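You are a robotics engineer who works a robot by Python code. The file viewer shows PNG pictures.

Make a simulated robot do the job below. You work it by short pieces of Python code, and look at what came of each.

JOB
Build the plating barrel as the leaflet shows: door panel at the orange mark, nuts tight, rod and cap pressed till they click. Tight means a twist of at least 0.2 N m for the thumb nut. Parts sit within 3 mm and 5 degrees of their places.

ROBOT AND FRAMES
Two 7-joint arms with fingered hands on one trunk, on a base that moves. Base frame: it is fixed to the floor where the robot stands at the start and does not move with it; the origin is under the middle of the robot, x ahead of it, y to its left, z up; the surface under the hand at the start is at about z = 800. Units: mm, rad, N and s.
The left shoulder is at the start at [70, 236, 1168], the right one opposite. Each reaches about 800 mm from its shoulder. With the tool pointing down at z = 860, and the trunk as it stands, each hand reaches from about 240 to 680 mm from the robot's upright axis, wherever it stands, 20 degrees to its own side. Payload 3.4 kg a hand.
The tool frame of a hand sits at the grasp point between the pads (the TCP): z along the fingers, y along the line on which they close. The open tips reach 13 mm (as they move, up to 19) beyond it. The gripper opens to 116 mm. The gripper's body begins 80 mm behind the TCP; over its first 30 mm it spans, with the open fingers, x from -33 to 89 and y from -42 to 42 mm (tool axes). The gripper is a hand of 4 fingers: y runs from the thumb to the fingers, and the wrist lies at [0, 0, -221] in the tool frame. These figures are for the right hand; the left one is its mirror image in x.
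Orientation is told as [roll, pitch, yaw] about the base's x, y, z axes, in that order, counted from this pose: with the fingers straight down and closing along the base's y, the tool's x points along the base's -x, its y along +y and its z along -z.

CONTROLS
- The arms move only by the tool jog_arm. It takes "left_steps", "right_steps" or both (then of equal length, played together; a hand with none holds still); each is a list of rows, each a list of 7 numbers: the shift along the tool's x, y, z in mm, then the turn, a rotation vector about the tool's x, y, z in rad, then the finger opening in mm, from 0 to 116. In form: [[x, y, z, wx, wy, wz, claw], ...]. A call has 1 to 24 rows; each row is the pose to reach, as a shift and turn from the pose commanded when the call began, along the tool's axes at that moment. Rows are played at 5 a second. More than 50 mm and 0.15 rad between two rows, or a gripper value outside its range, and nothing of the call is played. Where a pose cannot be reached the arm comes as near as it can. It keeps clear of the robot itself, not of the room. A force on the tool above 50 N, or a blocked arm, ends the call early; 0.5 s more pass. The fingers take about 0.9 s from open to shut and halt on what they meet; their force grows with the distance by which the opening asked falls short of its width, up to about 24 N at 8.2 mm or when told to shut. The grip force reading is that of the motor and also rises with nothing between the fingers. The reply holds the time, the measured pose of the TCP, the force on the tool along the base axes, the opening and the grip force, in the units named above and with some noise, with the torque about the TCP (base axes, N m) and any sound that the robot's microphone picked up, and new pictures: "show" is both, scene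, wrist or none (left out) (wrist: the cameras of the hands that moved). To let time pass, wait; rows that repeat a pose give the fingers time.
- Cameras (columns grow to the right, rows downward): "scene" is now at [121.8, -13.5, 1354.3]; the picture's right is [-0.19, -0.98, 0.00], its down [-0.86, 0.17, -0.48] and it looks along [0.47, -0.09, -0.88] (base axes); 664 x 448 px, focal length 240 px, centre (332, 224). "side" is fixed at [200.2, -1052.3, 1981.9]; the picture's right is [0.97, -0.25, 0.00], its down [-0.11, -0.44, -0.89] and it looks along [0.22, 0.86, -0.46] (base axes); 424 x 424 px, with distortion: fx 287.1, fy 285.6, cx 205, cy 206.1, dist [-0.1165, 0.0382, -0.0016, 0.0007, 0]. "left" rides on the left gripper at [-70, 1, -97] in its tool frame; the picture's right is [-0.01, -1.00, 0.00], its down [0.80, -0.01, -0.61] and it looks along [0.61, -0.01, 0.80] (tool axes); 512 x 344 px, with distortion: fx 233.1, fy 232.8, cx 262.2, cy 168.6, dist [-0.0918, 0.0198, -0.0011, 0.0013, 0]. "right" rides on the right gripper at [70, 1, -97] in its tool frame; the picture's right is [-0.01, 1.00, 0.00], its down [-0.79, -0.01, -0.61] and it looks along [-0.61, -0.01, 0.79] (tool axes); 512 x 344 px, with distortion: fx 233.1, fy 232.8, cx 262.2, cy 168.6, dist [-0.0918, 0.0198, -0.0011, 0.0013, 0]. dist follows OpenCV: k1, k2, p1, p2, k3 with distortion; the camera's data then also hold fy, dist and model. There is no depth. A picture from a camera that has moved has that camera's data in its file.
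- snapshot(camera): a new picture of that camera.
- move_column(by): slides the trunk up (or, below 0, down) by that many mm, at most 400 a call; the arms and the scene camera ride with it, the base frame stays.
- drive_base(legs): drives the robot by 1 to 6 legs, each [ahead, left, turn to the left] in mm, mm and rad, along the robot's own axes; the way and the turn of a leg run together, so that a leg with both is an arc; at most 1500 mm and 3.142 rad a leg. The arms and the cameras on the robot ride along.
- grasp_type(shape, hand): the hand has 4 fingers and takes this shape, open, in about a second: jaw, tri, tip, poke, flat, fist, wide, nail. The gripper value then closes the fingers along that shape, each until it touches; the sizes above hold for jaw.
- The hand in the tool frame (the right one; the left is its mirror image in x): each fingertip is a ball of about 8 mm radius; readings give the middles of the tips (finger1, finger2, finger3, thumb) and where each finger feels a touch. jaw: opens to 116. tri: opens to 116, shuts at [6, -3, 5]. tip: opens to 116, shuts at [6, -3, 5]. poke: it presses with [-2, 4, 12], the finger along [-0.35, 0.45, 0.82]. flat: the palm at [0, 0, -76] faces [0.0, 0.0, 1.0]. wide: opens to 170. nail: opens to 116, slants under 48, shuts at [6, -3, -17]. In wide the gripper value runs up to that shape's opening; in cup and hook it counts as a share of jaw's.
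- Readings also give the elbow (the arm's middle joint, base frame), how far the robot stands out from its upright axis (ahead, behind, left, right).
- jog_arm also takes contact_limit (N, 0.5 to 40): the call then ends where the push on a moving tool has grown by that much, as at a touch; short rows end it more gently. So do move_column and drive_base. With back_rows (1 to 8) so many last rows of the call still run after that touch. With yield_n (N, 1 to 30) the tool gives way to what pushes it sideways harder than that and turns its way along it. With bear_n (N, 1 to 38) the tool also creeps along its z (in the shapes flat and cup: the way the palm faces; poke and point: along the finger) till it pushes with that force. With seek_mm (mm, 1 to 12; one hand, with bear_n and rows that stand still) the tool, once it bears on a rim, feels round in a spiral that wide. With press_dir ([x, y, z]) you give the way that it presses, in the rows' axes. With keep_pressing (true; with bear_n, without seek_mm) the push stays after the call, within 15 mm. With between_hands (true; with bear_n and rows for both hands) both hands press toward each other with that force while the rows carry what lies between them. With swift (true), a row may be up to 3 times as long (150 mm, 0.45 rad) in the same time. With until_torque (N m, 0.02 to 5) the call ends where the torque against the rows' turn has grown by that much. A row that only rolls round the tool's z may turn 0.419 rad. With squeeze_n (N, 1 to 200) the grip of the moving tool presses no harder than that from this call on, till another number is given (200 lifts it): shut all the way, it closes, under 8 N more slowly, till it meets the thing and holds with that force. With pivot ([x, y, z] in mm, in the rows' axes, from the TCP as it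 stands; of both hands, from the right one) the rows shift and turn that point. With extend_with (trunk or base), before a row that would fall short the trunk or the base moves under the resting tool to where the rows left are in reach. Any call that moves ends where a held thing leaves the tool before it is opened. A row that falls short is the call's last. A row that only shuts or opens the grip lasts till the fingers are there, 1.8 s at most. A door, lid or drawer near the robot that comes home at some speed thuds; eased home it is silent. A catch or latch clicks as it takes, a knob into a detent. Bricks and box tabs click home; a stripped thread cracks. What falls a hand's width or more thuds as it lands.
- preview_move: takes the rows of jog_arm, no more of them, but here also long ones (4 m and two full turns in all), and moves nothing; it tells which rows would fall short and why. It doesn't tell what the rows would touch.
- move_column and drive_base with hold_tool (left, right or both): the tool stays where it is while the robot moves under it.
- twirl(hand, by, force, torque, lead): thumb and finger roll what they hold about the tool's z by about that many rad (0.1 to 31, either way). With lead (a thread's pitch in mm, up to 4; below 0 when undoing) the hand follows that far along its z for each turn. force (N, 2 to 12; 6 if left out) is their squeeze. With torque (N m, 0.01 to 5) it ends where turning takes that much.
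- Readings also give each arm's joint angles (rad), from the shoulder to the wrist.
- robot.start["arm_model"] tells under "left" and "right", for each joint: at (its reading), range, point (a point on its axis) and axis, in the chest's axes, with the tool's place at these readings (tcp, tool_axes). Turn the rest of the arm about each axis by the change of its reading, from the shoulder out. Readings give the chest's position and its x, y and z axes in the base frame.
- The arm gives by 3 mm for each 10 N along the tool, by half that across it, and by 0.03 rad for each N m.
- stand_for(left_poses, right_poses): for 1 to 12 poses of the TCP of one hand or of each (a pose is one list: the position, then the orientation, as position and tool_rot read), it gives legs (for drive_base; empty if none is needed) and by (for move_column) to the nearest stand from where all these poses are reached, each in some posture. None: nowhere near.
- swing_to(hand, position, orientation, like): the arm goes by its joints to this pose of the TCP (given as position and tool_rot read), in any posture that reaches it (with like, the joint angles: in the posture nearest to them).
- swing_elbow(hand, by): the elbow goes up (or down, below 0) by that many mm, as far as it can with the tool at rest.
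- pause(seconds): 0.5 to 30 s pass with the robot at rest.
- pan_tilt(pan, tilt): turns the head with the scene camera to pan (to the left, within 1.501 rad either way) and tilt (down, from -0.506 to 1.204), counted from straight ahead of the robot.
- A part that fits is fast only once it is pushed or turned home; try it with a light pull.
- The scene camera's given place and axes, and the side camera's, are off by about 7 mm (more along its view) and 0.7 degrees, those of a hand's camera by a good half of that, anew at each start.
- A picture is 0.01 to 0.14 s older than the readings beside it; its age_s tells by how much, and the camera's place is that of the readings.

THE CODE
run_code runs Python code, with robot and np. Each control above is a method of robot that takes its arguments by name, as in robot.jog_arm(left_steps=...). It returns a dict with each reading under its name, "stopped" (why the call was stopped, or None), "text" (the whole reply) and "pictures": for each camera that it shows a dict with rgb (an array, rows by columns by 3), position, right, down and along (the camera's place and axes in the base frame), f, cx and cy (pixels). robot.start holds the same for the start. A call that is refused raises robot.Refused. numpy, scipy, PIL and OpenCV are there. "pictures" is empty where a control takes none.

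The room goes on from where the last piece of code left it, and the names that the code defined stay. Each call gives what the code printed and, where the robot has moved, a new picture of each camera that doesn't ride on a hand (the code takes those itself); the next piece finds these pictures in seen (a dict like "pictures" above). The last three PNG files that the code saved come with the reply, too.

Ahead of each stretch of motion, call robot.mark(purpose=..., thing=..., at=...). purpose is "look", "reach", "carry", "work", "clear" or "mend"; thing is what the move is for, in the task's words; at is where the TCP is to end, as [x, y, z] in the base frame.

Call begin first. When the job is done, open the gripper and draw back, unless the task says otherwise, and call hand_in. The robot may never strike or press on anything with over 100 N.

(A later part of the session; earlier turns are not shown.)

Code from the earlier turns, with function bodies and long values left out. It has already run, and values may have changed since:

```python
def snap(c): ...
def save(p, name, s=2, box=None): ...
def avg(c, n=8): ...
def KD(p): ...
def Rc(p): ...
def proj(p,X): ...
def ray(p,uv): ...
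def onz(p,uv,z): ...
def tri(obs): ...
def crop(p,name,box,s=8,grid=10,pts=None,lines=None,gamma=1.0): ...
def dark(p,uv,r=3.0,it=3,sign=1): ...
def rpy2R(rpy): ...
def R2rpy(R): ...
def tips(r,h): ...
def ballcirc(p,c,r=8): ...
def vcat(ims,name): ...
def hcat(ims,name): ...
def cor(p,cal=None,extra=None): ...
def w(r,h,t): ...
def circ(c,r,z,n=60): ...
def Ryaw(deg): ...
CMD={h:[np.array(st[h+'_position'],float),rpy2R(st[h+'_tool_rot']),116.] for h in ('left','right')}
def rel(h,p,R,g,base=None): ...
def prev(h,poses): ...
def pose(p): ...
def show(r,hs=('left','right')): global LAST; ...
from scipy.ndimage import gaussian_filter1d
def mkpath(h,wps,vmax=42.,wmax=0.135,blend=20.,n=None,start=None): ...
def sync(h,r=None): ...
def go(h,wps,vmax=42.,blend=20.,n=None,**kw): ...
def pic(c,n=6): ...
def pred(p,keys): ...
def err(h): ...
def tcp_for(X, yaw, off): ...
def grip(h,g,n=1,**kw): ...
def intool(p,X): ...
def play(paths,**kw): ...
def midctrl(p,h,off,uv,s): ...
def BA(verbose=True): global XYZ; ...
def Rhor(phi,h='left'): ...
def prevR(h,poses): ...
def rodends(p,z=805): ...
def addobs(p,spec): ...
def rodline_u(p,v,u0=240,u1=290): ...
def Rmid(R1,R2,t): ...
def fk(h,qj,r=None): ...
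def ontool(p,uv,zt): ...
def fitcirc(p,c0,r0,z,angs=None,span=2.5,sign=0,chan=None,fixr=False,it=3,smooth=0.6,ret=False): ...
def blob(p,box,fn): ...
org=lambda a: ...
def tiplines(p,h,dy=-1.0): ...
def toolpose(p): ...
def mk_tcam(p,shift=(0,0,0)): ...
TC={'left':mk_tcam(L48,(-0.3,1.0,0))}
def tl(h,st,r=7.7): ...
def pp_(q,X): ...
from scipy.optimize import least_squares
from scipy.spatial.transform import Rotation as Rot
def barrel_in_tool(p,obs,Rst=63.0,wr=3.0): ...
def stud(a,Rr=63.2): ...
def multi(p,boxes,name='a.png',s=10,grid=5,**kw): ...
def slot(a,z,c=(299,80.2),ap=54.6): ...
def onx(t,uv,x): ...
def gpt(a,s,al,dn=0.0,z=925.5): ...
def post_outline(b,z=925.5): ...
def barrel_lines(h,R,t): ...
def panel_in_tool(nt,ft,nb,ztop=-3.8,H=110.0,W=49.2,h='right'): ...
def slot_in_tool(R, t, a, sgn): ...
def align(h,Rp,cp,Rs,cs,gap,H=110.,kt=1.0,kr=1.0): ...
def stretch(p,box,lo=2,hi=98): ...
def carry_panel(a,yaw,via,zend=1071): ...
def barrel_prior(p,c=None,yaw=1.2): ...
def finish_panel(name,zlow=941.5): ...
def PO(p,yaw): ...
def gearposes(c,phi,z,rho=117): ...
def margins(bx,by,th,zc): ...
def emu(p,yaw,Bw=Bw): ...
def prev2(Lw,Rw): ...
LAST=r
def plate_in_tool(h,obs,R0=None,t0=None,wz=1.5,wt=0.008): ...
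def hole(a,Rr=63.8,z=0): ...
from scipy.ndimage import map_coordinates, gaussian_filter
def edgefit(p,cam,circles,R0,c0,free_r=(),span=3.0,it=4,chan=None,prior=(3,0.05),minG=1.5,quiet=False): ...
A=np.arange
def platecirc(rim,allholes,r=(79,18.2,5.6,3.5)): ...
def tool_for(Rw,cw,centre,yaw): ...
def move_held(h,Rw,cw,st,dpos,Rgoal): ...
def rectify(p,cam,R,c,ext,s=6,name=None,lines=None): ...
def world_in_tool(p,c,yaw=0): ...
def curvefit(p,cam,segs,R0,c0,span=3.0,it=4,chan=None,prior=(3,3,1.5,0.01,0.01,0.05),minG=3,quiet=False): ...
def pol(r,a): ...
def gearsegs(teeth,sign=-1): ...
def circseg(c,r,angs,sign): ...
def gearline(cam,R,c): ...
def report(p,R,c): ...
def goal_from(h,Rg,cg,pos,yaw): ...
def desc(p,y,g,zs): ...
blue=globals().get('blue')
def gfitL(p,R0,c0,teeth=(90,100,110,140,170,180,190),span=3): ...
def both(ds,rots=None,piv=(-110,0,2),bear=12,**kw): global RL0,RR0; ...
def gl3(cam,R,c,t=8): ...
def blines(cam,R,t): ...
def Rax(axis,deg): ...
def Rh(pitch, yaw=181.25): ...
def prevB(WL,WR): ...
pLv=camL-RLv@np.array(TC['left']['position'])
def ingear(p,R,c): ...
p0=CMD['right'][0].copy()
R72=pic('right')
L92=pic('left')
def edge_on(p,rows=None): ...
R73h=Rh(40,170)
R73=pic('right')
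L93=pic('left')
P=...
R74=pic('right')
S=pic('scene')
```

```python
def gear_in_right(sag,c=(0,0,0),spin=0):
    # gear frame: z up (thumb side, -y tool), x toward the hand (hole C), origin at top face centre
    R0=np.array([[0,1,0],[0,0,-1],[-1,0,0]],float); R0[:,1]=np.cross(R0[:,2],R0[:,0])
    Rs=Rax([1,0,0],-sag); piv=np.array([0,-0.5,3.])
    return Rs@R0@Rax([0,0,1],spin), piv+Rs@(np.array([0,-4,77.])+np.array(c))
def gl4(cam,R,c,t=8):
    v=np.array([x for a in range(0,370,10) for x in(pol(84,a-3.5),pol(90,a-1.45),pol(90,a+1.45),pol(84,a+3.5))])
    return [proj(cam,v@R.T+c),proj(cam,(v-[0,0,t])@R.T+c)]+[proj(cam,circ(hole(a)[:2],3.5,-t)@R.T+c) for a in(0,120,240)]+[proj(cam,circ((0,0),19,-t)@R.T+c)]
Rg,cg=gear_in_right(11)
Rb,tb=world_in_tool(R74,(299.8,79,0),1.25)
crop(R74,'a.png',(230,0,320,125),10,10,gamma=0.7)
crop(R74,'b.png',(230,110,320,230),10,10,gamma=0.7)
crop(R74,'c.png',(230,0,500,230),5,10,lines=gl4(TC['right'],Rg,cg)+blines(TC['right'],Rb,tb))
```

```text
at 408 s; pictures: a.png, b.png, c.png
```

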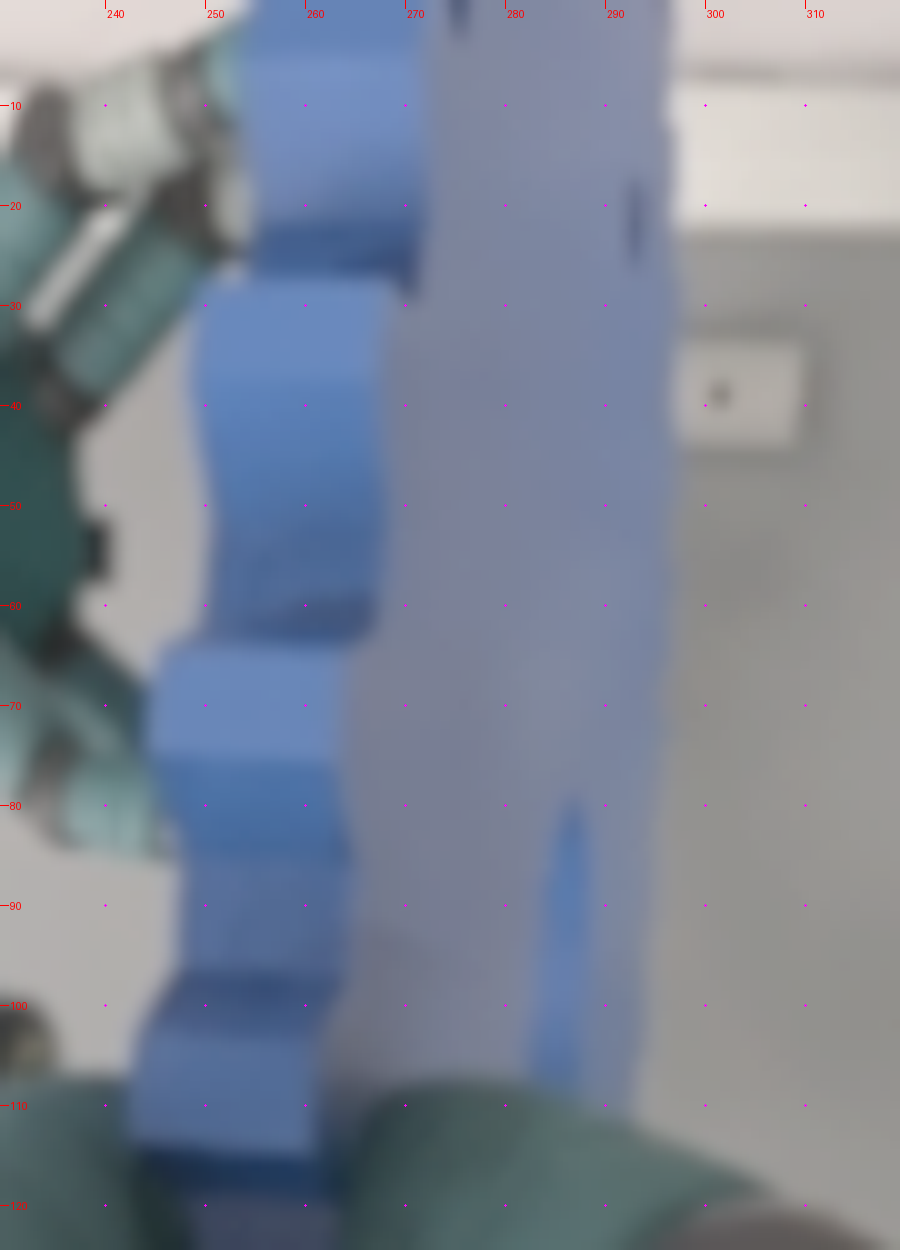

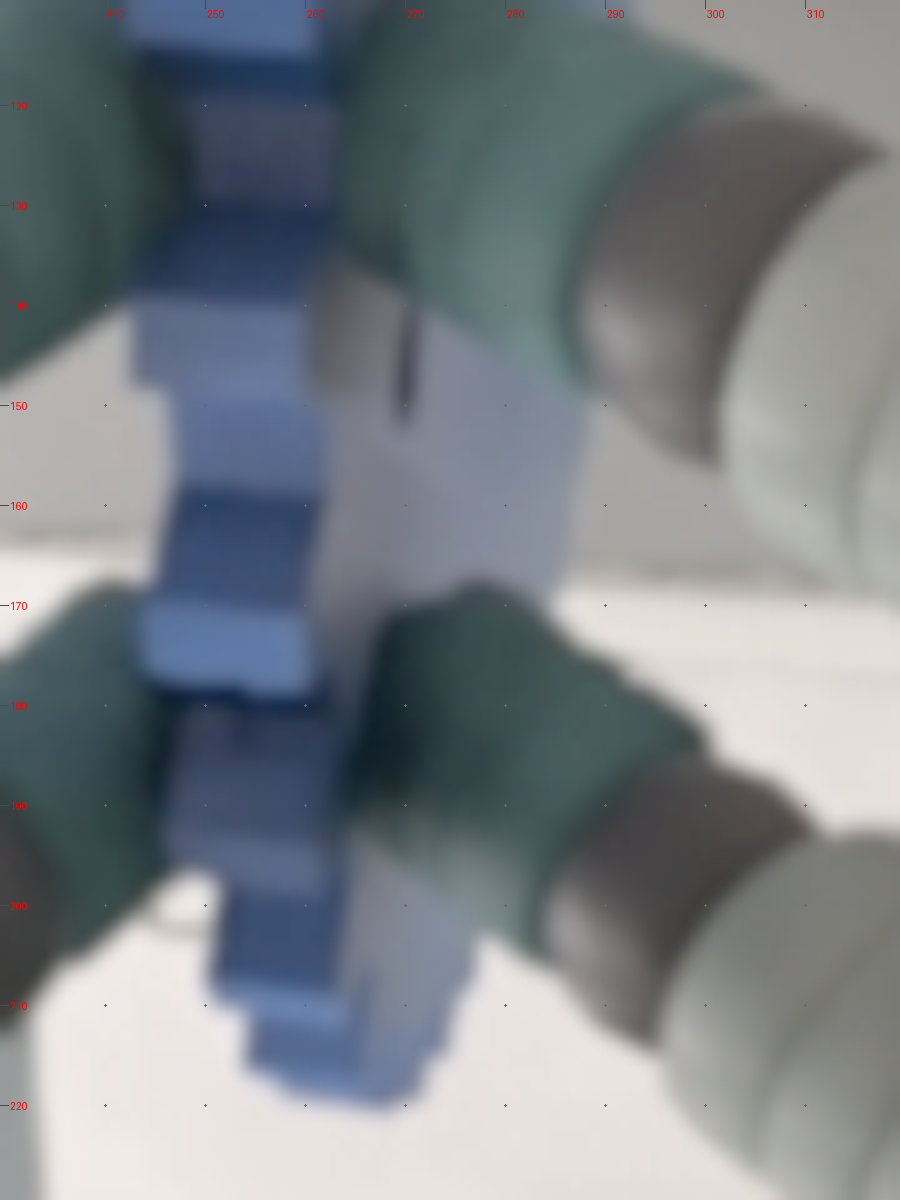

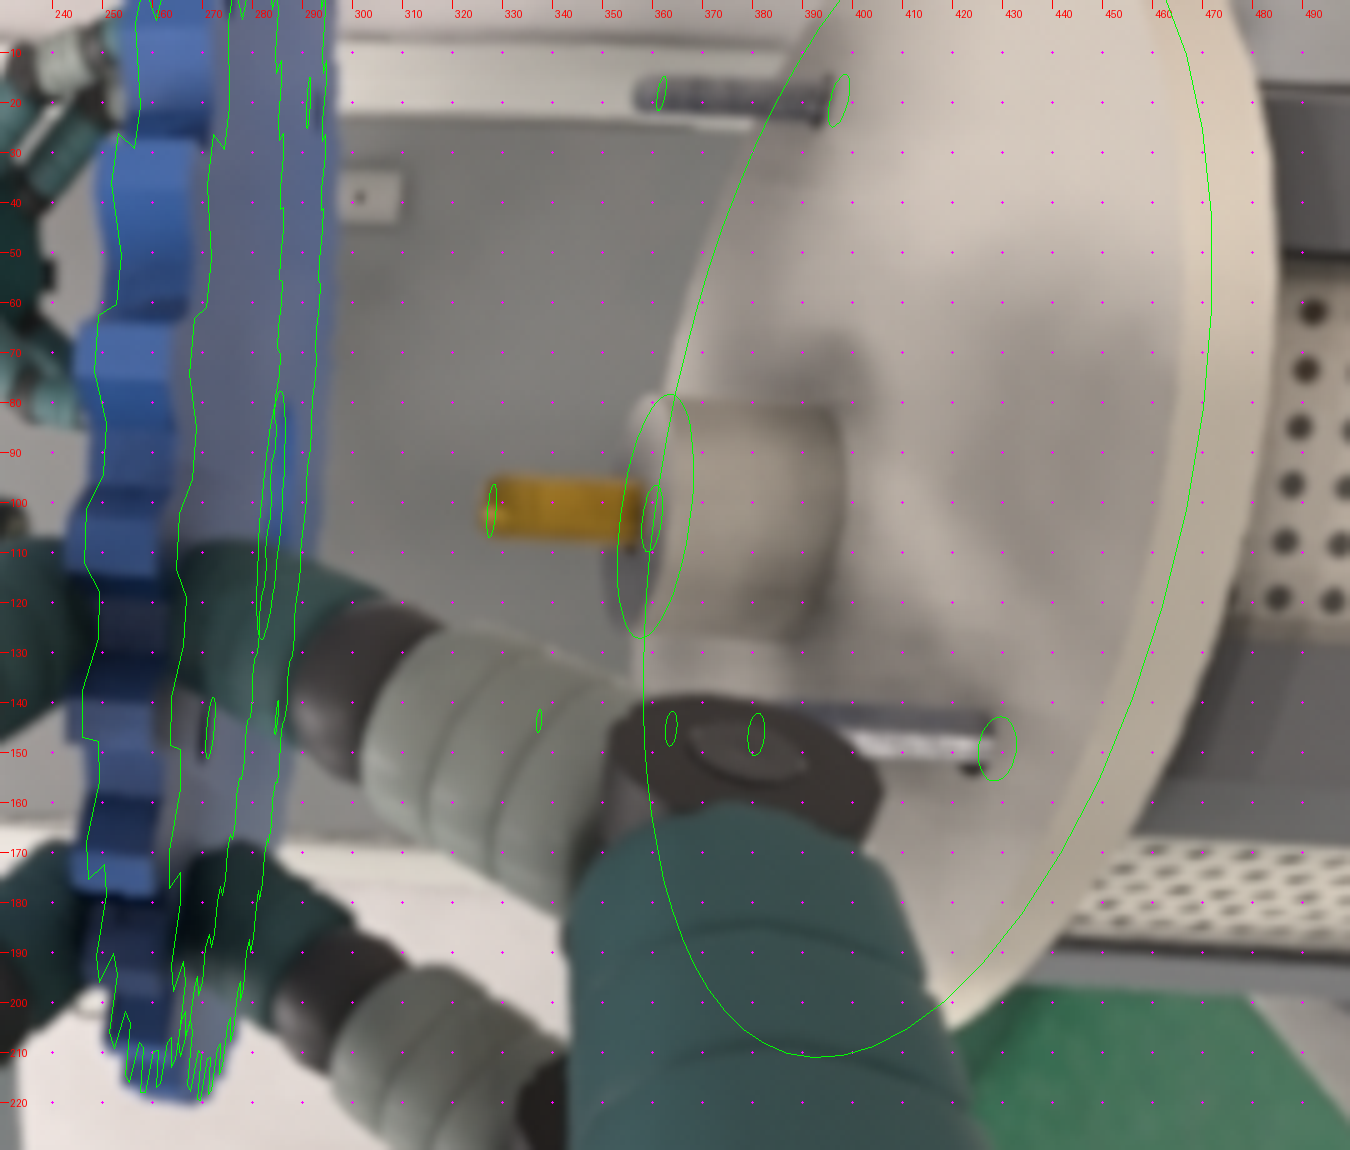

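```python
def fitpts(cam,obs,R0,c0,prior=(5,5,5,.1,.1,.1),w=0.5,quiet=False):
    M=np.array([m for m,_ in obs],float); U=np.array([u for _,u in obs],float)
    mk=lambda x:(R0@Rot.from_rotvec(x[3:]).as_matrix(),c0+R0@x[:3])
    def res(x):
        R,c=mk(x); return np.r_[(proj(cam,M@R.T+c)-U).ravel()/w,x/np.array(prior)]
    s=least_squares(res,np.zeros(6),loss='soft_l1')
    if not quiet: print('res',(s.fun[:-6]*w).round(1).tolist(),'x',s.x[:3].round(2),np.degrees(s.x[3:]).round(2))
    return mk(s.x)
T=[((249.3,27),(248.3,37.3),(268.3,27.7),(267.5,38)),((245.3,63.3),(243.7,74.7),(264.3,64.3),(263.3,75.7)),((243.3,102.5),(242.3,113.7),(262,103.3),(261,115)),((242.7,139.3),(242.7,148),(260,140),(260,149.5)),((243.3,169.5),(244,177),(260,171),(260.7,179))]
angs=A(-60,61,10); vv=proj(TC['right'],np.array([pol(90,a) for a in angs])@Rg.T+cg)[:,1]; print(dict(zip(angs,vv.round(0))))
sg=1 if vv[-1]>vv[0] else -1
obs=[]
for t in T:
    a=angs[np.argmin(abs(vv-(t[0][1]+t[1][1])/2))]
    obs+=[(pol(90,a-1.45*sg),t[0]),(pol(90,a+1.45*sg),t[1]),(pol(90,a-1.45*sg)-[0,0,8],t[2]),(pol(90,a+1.45*sg)-[0,0,8],t[3])]
obs+=[(hole(0,z=-8),(270.3,146)),(hole(-120*sg,z=-8),(293,21.7)),((0,0,-8),(285.2,104.5))]
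Rg,cg=fitpts(TC['right'],obs,Rg,cg); report(R74,Rg,cg); print(cg.round(2))
Rb0,tb0=world_in_tool(R74,(299.8,79,950),1.25)
ob=[(hole(30,z=9.5),(356.5,18)),(hole(30,z=-17),(393.5,19.5)),(hole(270,z=-17),(425.5,148)),((0,0,30),(325.7,100.5)),((0,0,6.6),(356.5,102.5))]
Rb,tb=fitpts(TC['right'],ob,Rb0,tb0,prior=(3,3,3,.008,.008,.008)); report(R74,Rb,tb)
crop(R74,'c.png',(230,0,500,230),5,0,lines=gl4(TC['right'],Rg,cg)+blines(TC['right'],Rb,tb-Rb@np.array([0,0,950.])))
Sc=cor(S); Rm=rpy2R(LAST['right_tool_rot']); pm=np.array(LAST['right_position'])
segs=[gearsegs(list(range(40,330,10))),circseg((0,0,0),19,A(0,360,10),1)]
Rs,cs,E=curvefit(S,Sc,segs,Rm@Rg,pm+Rm@cg,chan=blue,prior=(5,5,5,.03,.03,.03)); print(cs,Rs[:,2])
crop(S,'b.png',(320,170,420,280),10,0,lines=gl3(Sc,Rs,cs)[:1]+gl3(Sc,Rs,cs)[2:]+blines(Sc,Rax([0,0,1],1.25),np.array([299.8,79,0]))[:1])
```

```text
{np.int64(-60): np.float64(212.0), np.int64(-50): np.float64(217.0), np.int64(-40): np.float64(218.0), np.int64(-30): np.float64(215.0), np.int64(-20): np.float64(208.0), np.int64(-10): np.float64(193.0), np.int64(0): np.float64(172.0), np.int64(10): np.float64(142.0), np.int64(20): np.float64(107.0), np.int64(30): np.float64(68.0), np.int64(40): np.float64(31.0), np.int64(50): np.float64(0.0), np.int64(60): np.float64(-23.0)}
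res [0.3, 0.5, -0.1, 0.2, 0.2, -0.4, -0.3, -0.5, 0.0, 0.4, 0.7, 0.2, 0.1, -0.1, 0.1, -0.2, -0.4, -0.1, 0.2, -0.3, -0.6, 0.1, -0.1, -0.4, -0.3, -0.5, -0.1, 0.4, 0.1, 0.3, -0.1, 0.5, 0.4, -0.2, 0.3, -0.2, 0.1, 0.2, -0.3, -0.3, -0.0, 0.6, -0.1, -0.2, -0.0, 0.2] x [ 1.   -0.78 -1.18] [ 0.69 -1.56  0.34]
   base: [ 296.49   78.1  1021.6 ] rot [ -3.78  -5.01 -88.67]
[-0.78 11.23 78.14]
res [1.4, -0.2, -0.2, -0.3, -0.2, -0.1, 0.1, 0.8, -0.0, 0.2] x [0.33 0.02 2.66] [ 0.4  -0.    0.31]
   base: [300.13  79.02 952.66] rot [0.4  0.   1.56]
n 268 of 268 med px 0.28 c [ 296.58   76.79 1018.27] drot [ 0.92  0.   -0.32]
[ 296.58   76.79 1018.27] [-0.03  0.1   0.99]
at 408 s; pictures: c.png, b.png
```

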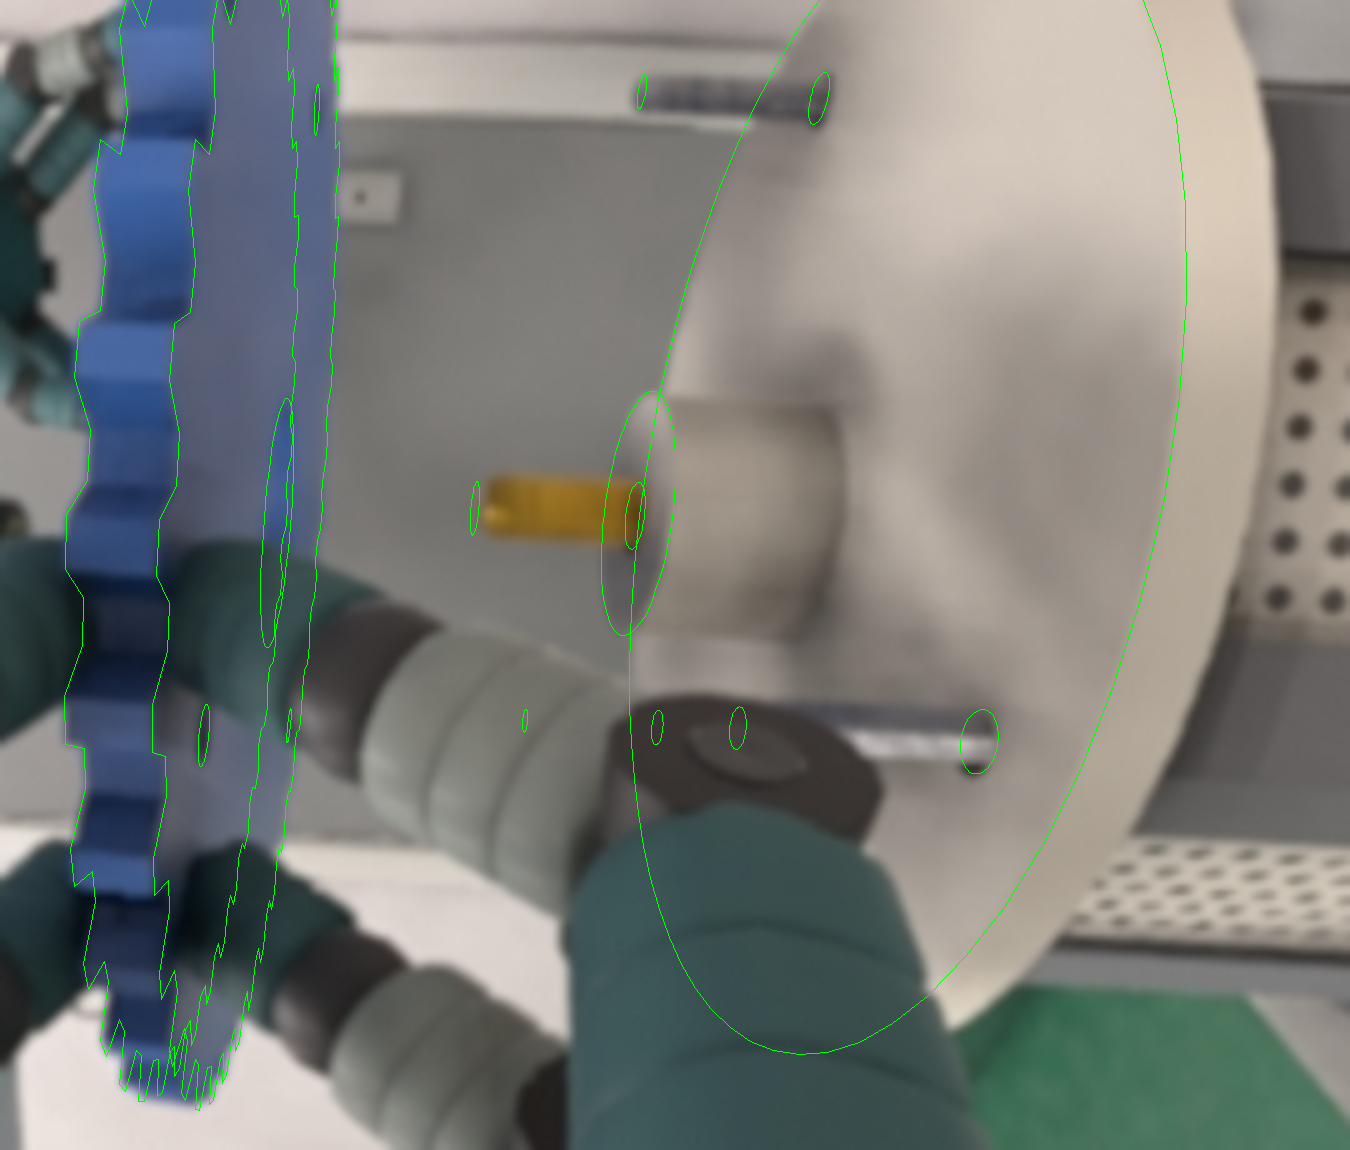

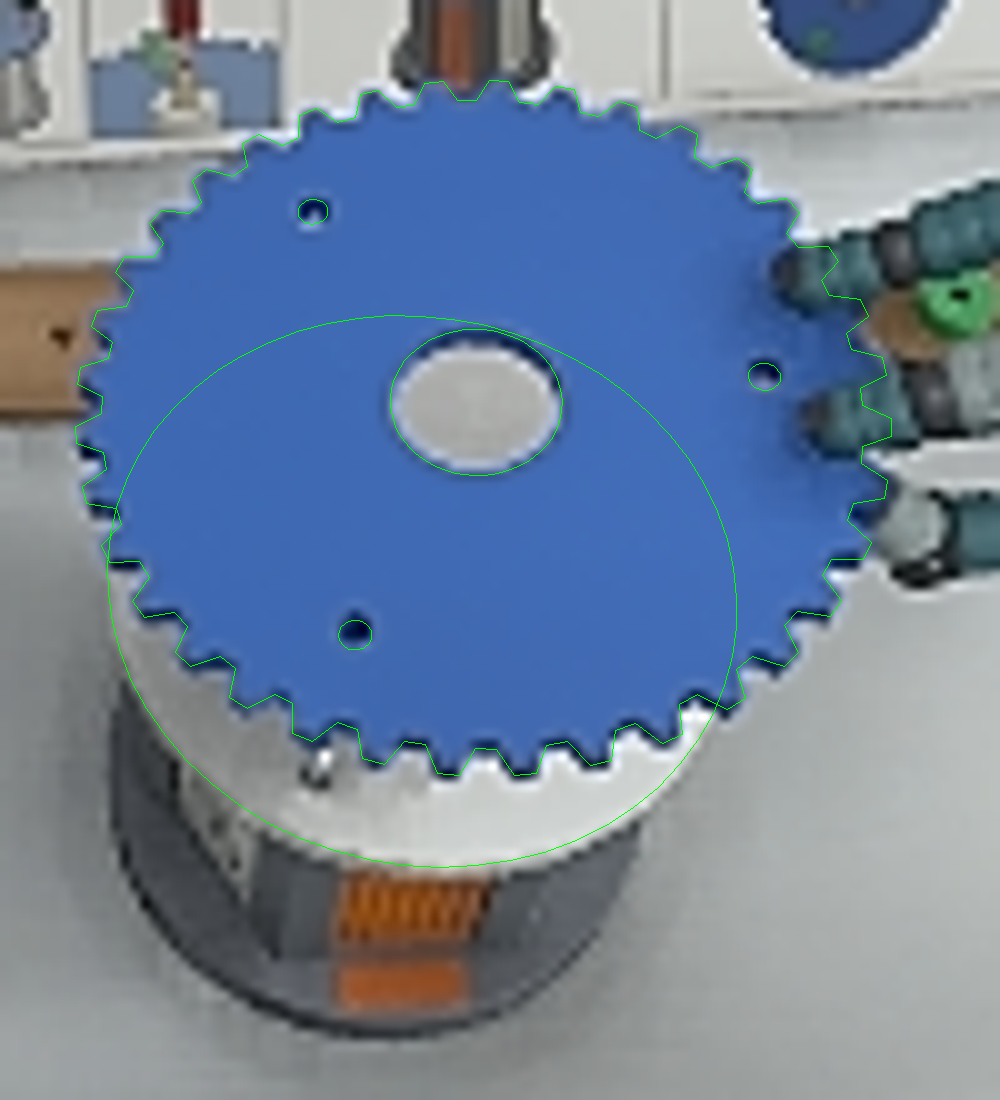

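```python
def place(Rg,cg,Rb,tb,zb,tilt,dxy=(0,0),dyaw=0):
    """CMD pose that puts the gear's bottom centre at barrel height zb (950-based frame), far side down by tilt"""
    Rd=Rax([1,0,0],-tilt)@Rax([0,0,1],270+dyaw); cd=np.array([dxy[0],dxy[1],zb-950.])+Rd@np.array([0,0,8.])
    Rt=Rb@Rd@Rg.T; tt=tb+Rb@cd-Rt@cg
    return CMD['right'][0]+CMD['right'][1]@tt, CMD['right'][1]@Rt
pg,Rgl=place(Rg,cg,Rb,tb,968,2.0); print(pg,np.degrees(R2rpy(Rgl)))
p0=CMD['right'][0]
PR=mkpath('right',[(np.r_[pg[:2],p0[2]-14],Rgl,0),(pg,Rgl,0)],vmax=10,wmax=0.04,blend=8,n=11)
PL=mkpath('left',[(pLv+[0,60,20],None,None),(pLv,None,None)],vmax=35,blend=25,n=11)
print(robot.preview_move(left_steps=[[float(v) for v in rel('left',*x)] for x in PL],right_steps=[[float(v) for v in rel('right',*x)] for x in PR])['text'].split('\n')[0])
r=play({'left':PL,'right':PR})
R75=pic('right'); L95=pic('left'); S=pic('scene')
crop(R75,'a.png',(230,0,500,230),5,0,lines=gl4(TC['right'],Rg,cg))
crop(L95,'b.png',(100,20,420,320),4,0)
```

```text
[304.97   0.18 973.51] [-101.01   -0.74 -178.43]
every row is in reach
t 411.6 stopped: None
  left pos [286.7, 111.4, 1029.9] rpy [  0.11 -30.02 -69.9 ] F [0.0, 0.2, -0.5] T [0.04, 0.02, -0.01] w 109.3 gf 0.1 
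    tips [[-19.1, 63.0, 4.8], [19.0, 62.7, 4.6], [18.8, -63.4, 5.6], [-18.8, -62.9, 5.3]] 
    q [1.272, 0.307, -1.506, 1.864, -1.934, 1.107, -1.414] elb [154.2, 508.4, 1214.7]
  right pos [302.4, 1.8, 974.2] rpy [-100.96   -0.97 -178.76] F [0.5, -0.5, -2.8] T [-0.17, -0.01, 0.0] w 10.4 gf 23.7 
    tips [[18.8, 7.6, 1.9], [-19.1, 8.7, 2.6], [-18.8, -10.0, 3.3], [18.9, -10.2, 3.1]] 
    q [0.625, 1.108, -1.527, 1.274, 0.223, 1.459, -2.508] elb [121.5, -267.5, 1174.3]
  + right_touch : [[18.6, 3.0, 3.2], [-19.0, 1.9, 2.9], [-18.5, -5.2, 2.9], [18.4, -5.9, 2.1]]
at 412 s; pictures: scene, side, a.png, b.png
```

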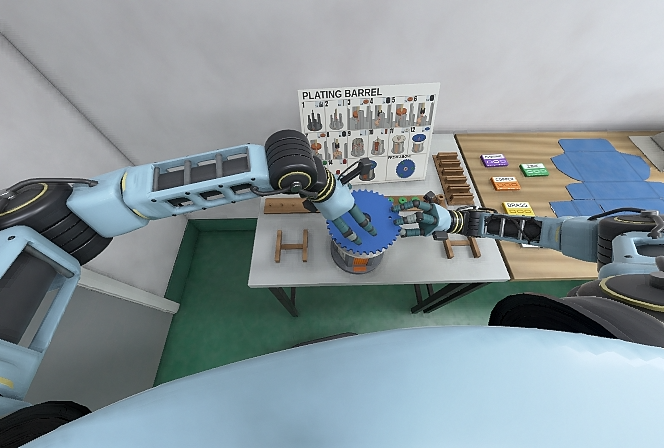

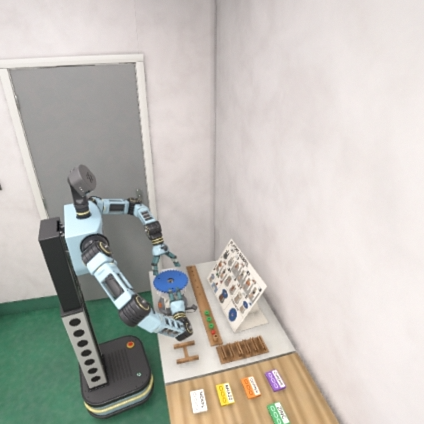

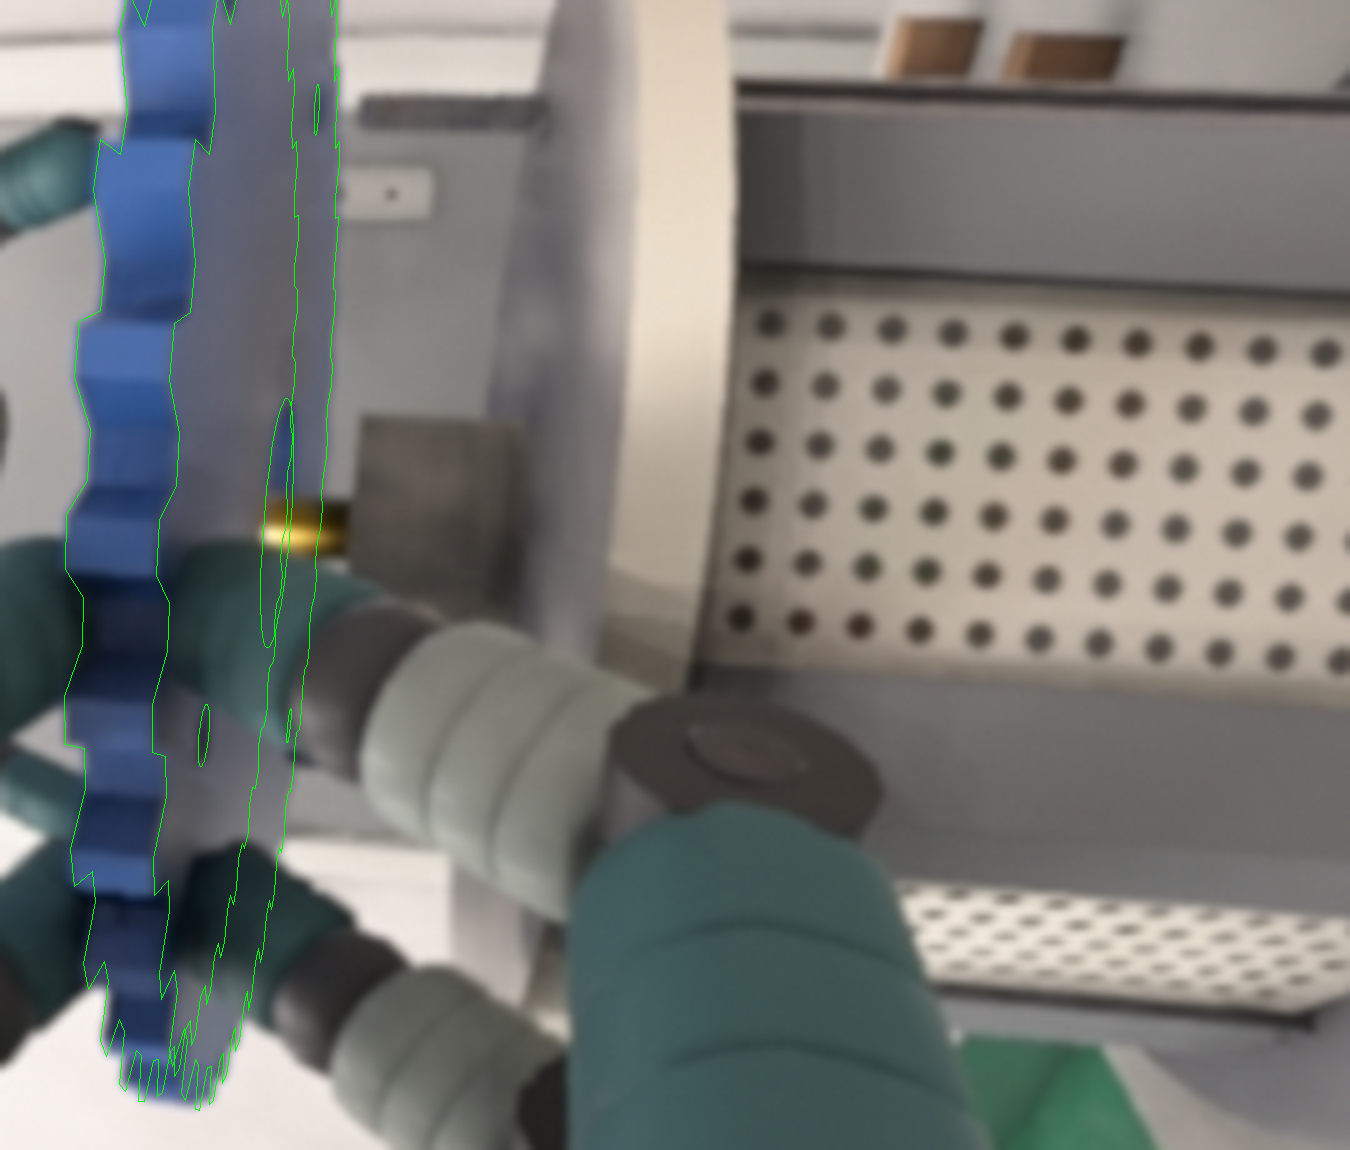

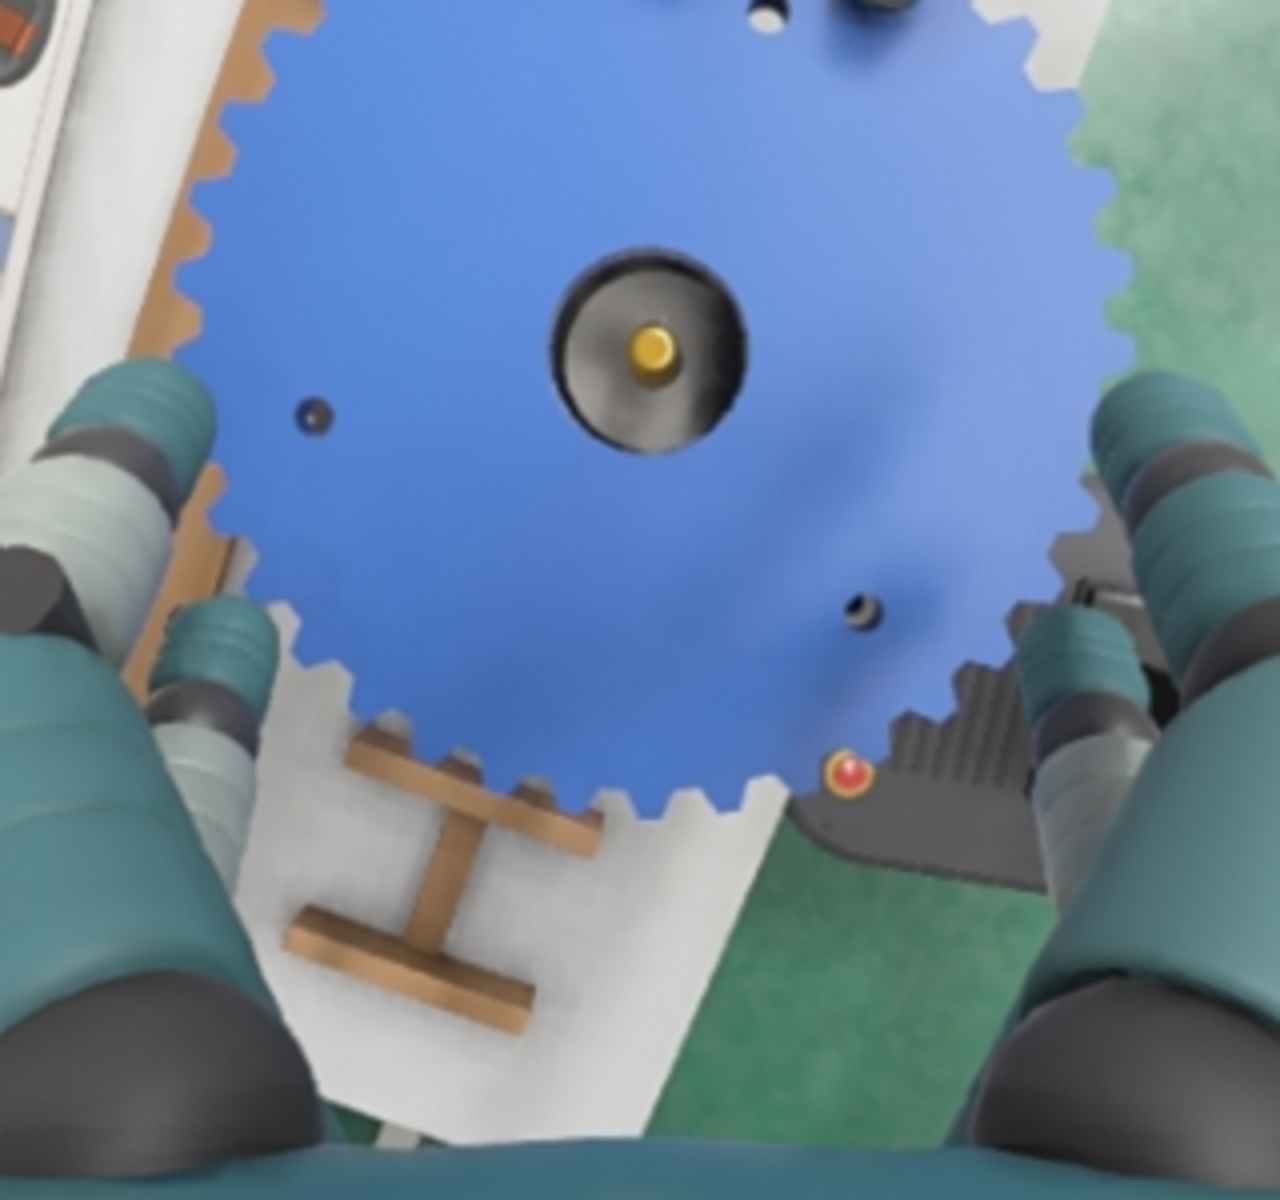

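```python
def fitgearL(p,R0,c0):
    segs=[gearsegs(list(range(30,110,10))+list(range(150,230,10))+list(range(270,330,10))),circseg((0,0,0),18.8,A(0,360,10),1)]+[circseg(hole(a),3.5,A(0,360,30),1) for a in (120,240)]
    R,c,E=curvefit(p,TC['left'],segs,R0,c0,chan=blue,prior=(5,5,5,.05,.05,.05),span=4,it=5); return R,c
Rm=rpy2R(LAST['right_tool_rot']); pm=np.array(LAST['right_position'])
RgL,cgL=ingear(L95,Rm@Rg,pm+Rm@cg)
u=np.array([100+648/4-.5,20+351/4-.5]); d=ray(TC['left'],u)[0]; o=TC['left']['position']; cgL=o+d*np.linalg.norm(cgL-o)
RgL,cgL=fitgearL(L95,RgL,cgL); RgL,cgL=fitgearL(L95,RgL,cgL); report(L95,RgL,cgL); print('normal',rpy2R(LAST['left_tool_rot'])@RgL[:,2]); report(R75,Rg,cg); print('normal',Rm@Rg[:,2])
crop(L95,'a.png',(100,0,420,240),4,0,lines=gl3(TC['left'],RgL,cgL)[:1]+gl3(TC['left'],RgL,cgL)[2:])
crop(L95,'b.png',(230,76,294,140),14,10,gamma=0.6)
```

```text
n 211 of 236 med px 0.15 c [-3.86  1.19 63.91] drot [-0.16 -0.61 -0.23]
n 211 of 236 med px 0.15 c [-3.86  1.19 63.91] drot [-0. -0. -0.]
   base: [300.07  78.68 976.5 ] rot [ -2.07  -1.42 -88.63]
normal [0.01 0.04 1.  ]
   base: [299.98  80.62 978.04] rot [ -1.47  -1.05 -88.41]
normal [0.   0.03 1.  ]
at 412 s; pictures: a.png, b.png
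```

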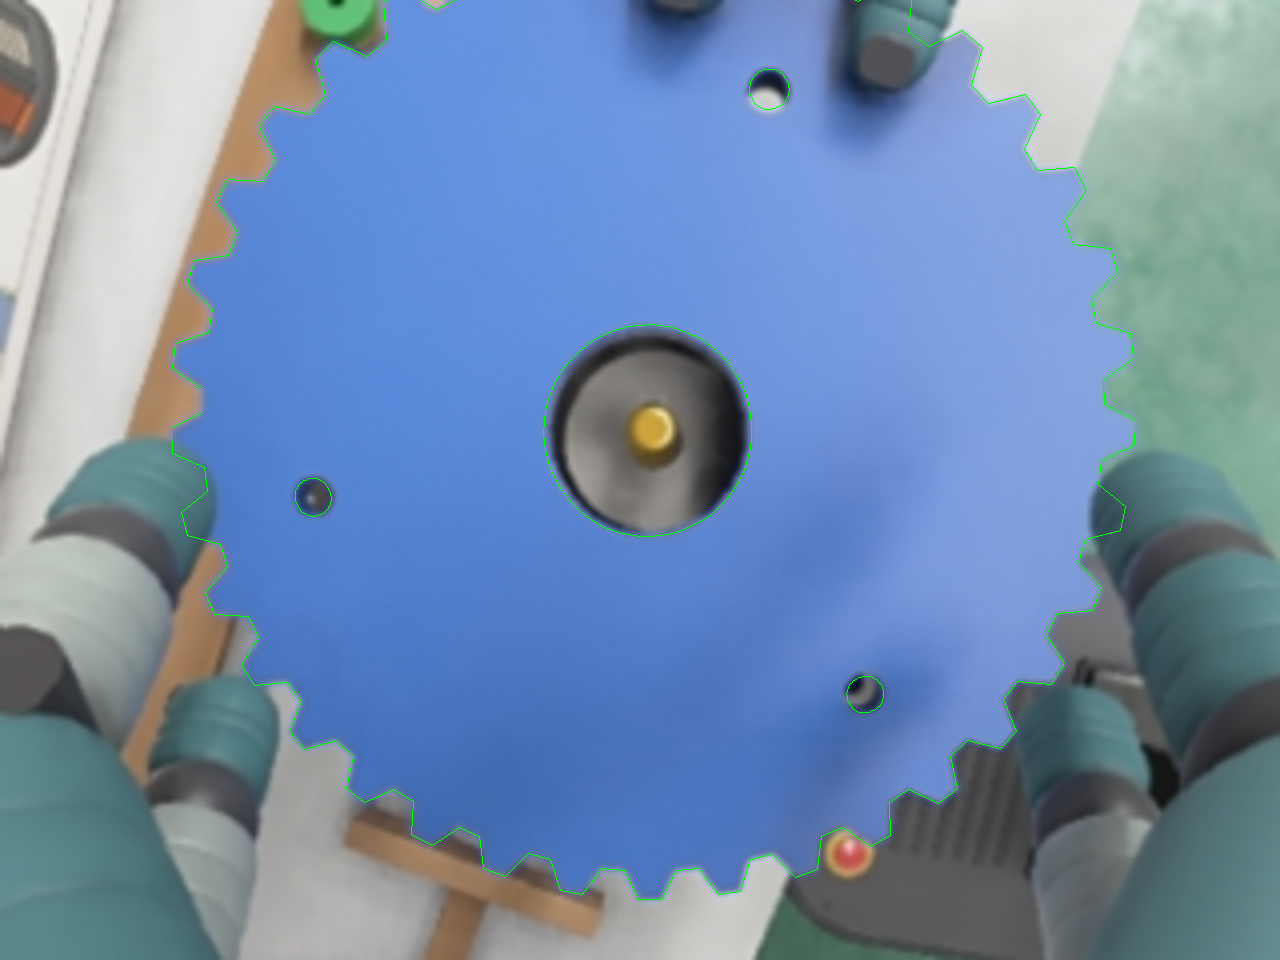

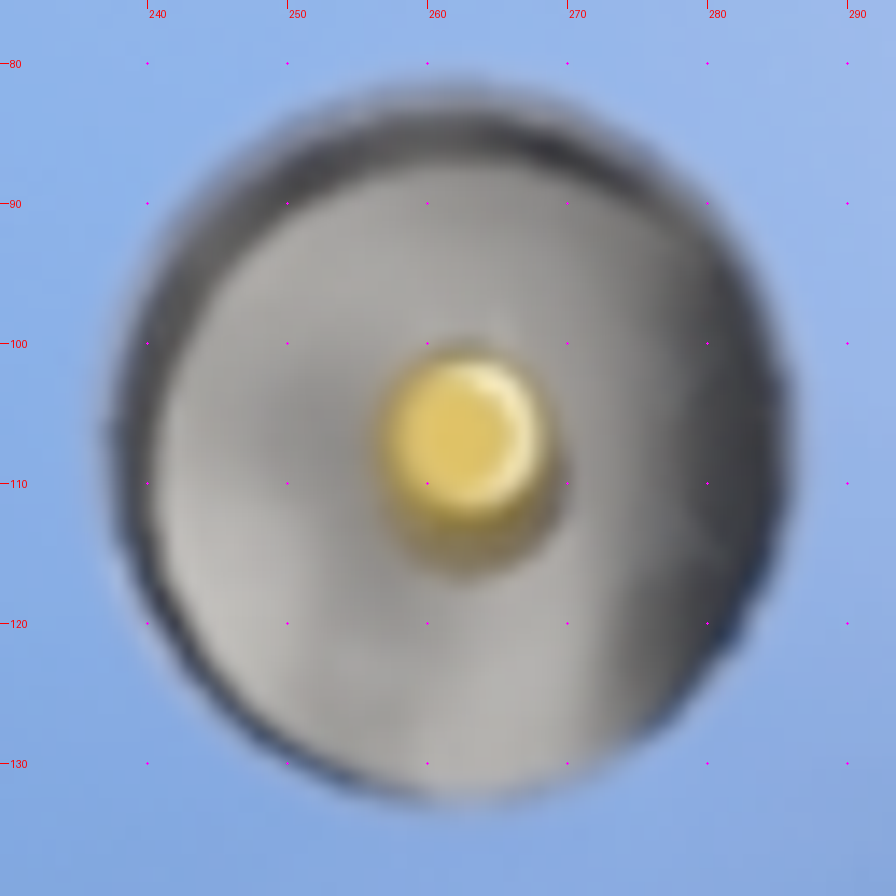

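```python
RmL=rpy2R(LAST['left_tool_rot']); pmL=np.array(LAST['left_position'])
Rb0,tb0=world_in_tool(L95,(299.3,78.6,956.0),1.3)
Rq,cq,rr,Ls=edgefit(L95,TC['left'],[dict(c=(0,0,0),r=18.2,ang=np.r_[A(-90,110,6)],sign=-1,span=2.5)],Rb0,tb0,prior=(3,0.001))
print('boss',pmL+RmL@cq)
def hit(uv,z): d=RmL@ray(TC['left'],uv)[0]; o=pmL+RmL@TC['left']['position']; return o+d*(z-o[2])/d[2]
cb=hit(proj(TC['left'],cq)[0],956.0); print('boss@956',cb,'bore',hit((263,110),956),'rod top',hit((262.2,106.5),979))
gb=pmL+RmL@(cgL-8*RgL[:,2]); print('gear bottom centre',gb, 'holes',[(pmL+RmL@(cgL+RgL@np.array(hole(a,z=-8)))).round(2) for a in (0,120,240)])
print('studs',[(np.r_[cb[:2],0]+hole(a+1.3,z=959)).round(2) for a in (270,30,150)])
Rb1,tb1=world_in_tool(L95,(cb[0],cb[1],-0.6),1.3)
Ls=[proj(TC['left'],circ(hole(a)[:2],r_,z)@Rb1.T+tb1) for a in(30,150,270) for r_,z in((3,958.8),(3.5,933))]+[proj(TC['left'],circ((0,0),18.2,956.6)@Rb1.T+tb1)]
multi(L95,[(166,111,192,137),(303,160,329,186),(279,9,305,35)],'a.png',s=18,grid=5,gamma=0.6)
multi(L95,[(166,111,192,137),(303,160,329,186),(279,9,305,35)],'b.png',s=18,grid=0,gamma=0.6,lines=Ls)
crop(R75,'c.png',(255,0,365,125),9,10,gamma=0.6)
```

```text
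n [34] rms px 0.1 c [ 6.85  0.16 85.45] rot [ 0.  0. -0.] r [18.2]
boss [299.66  76.93 952.49]
boss@956 [299.51  77.34 956.  ] bore [299.14  77.6  956.  ] rod top [299.64  78.18 979.  ]
gear bottom centre [300.02  78.37 968.5 ] holes [array([301.54,  14.64, 970.97]), array([354.49, 111.54, 966.84]), array([244.02, 108.94, 967.69])]
studs [array([300.96,  13.56, 959.  ]), array([354.03, 110.49, 959.  ]), array([243.55, 107.98, 959.  ])]
at 412 s; pictures: a.png, b.png, c.png
```

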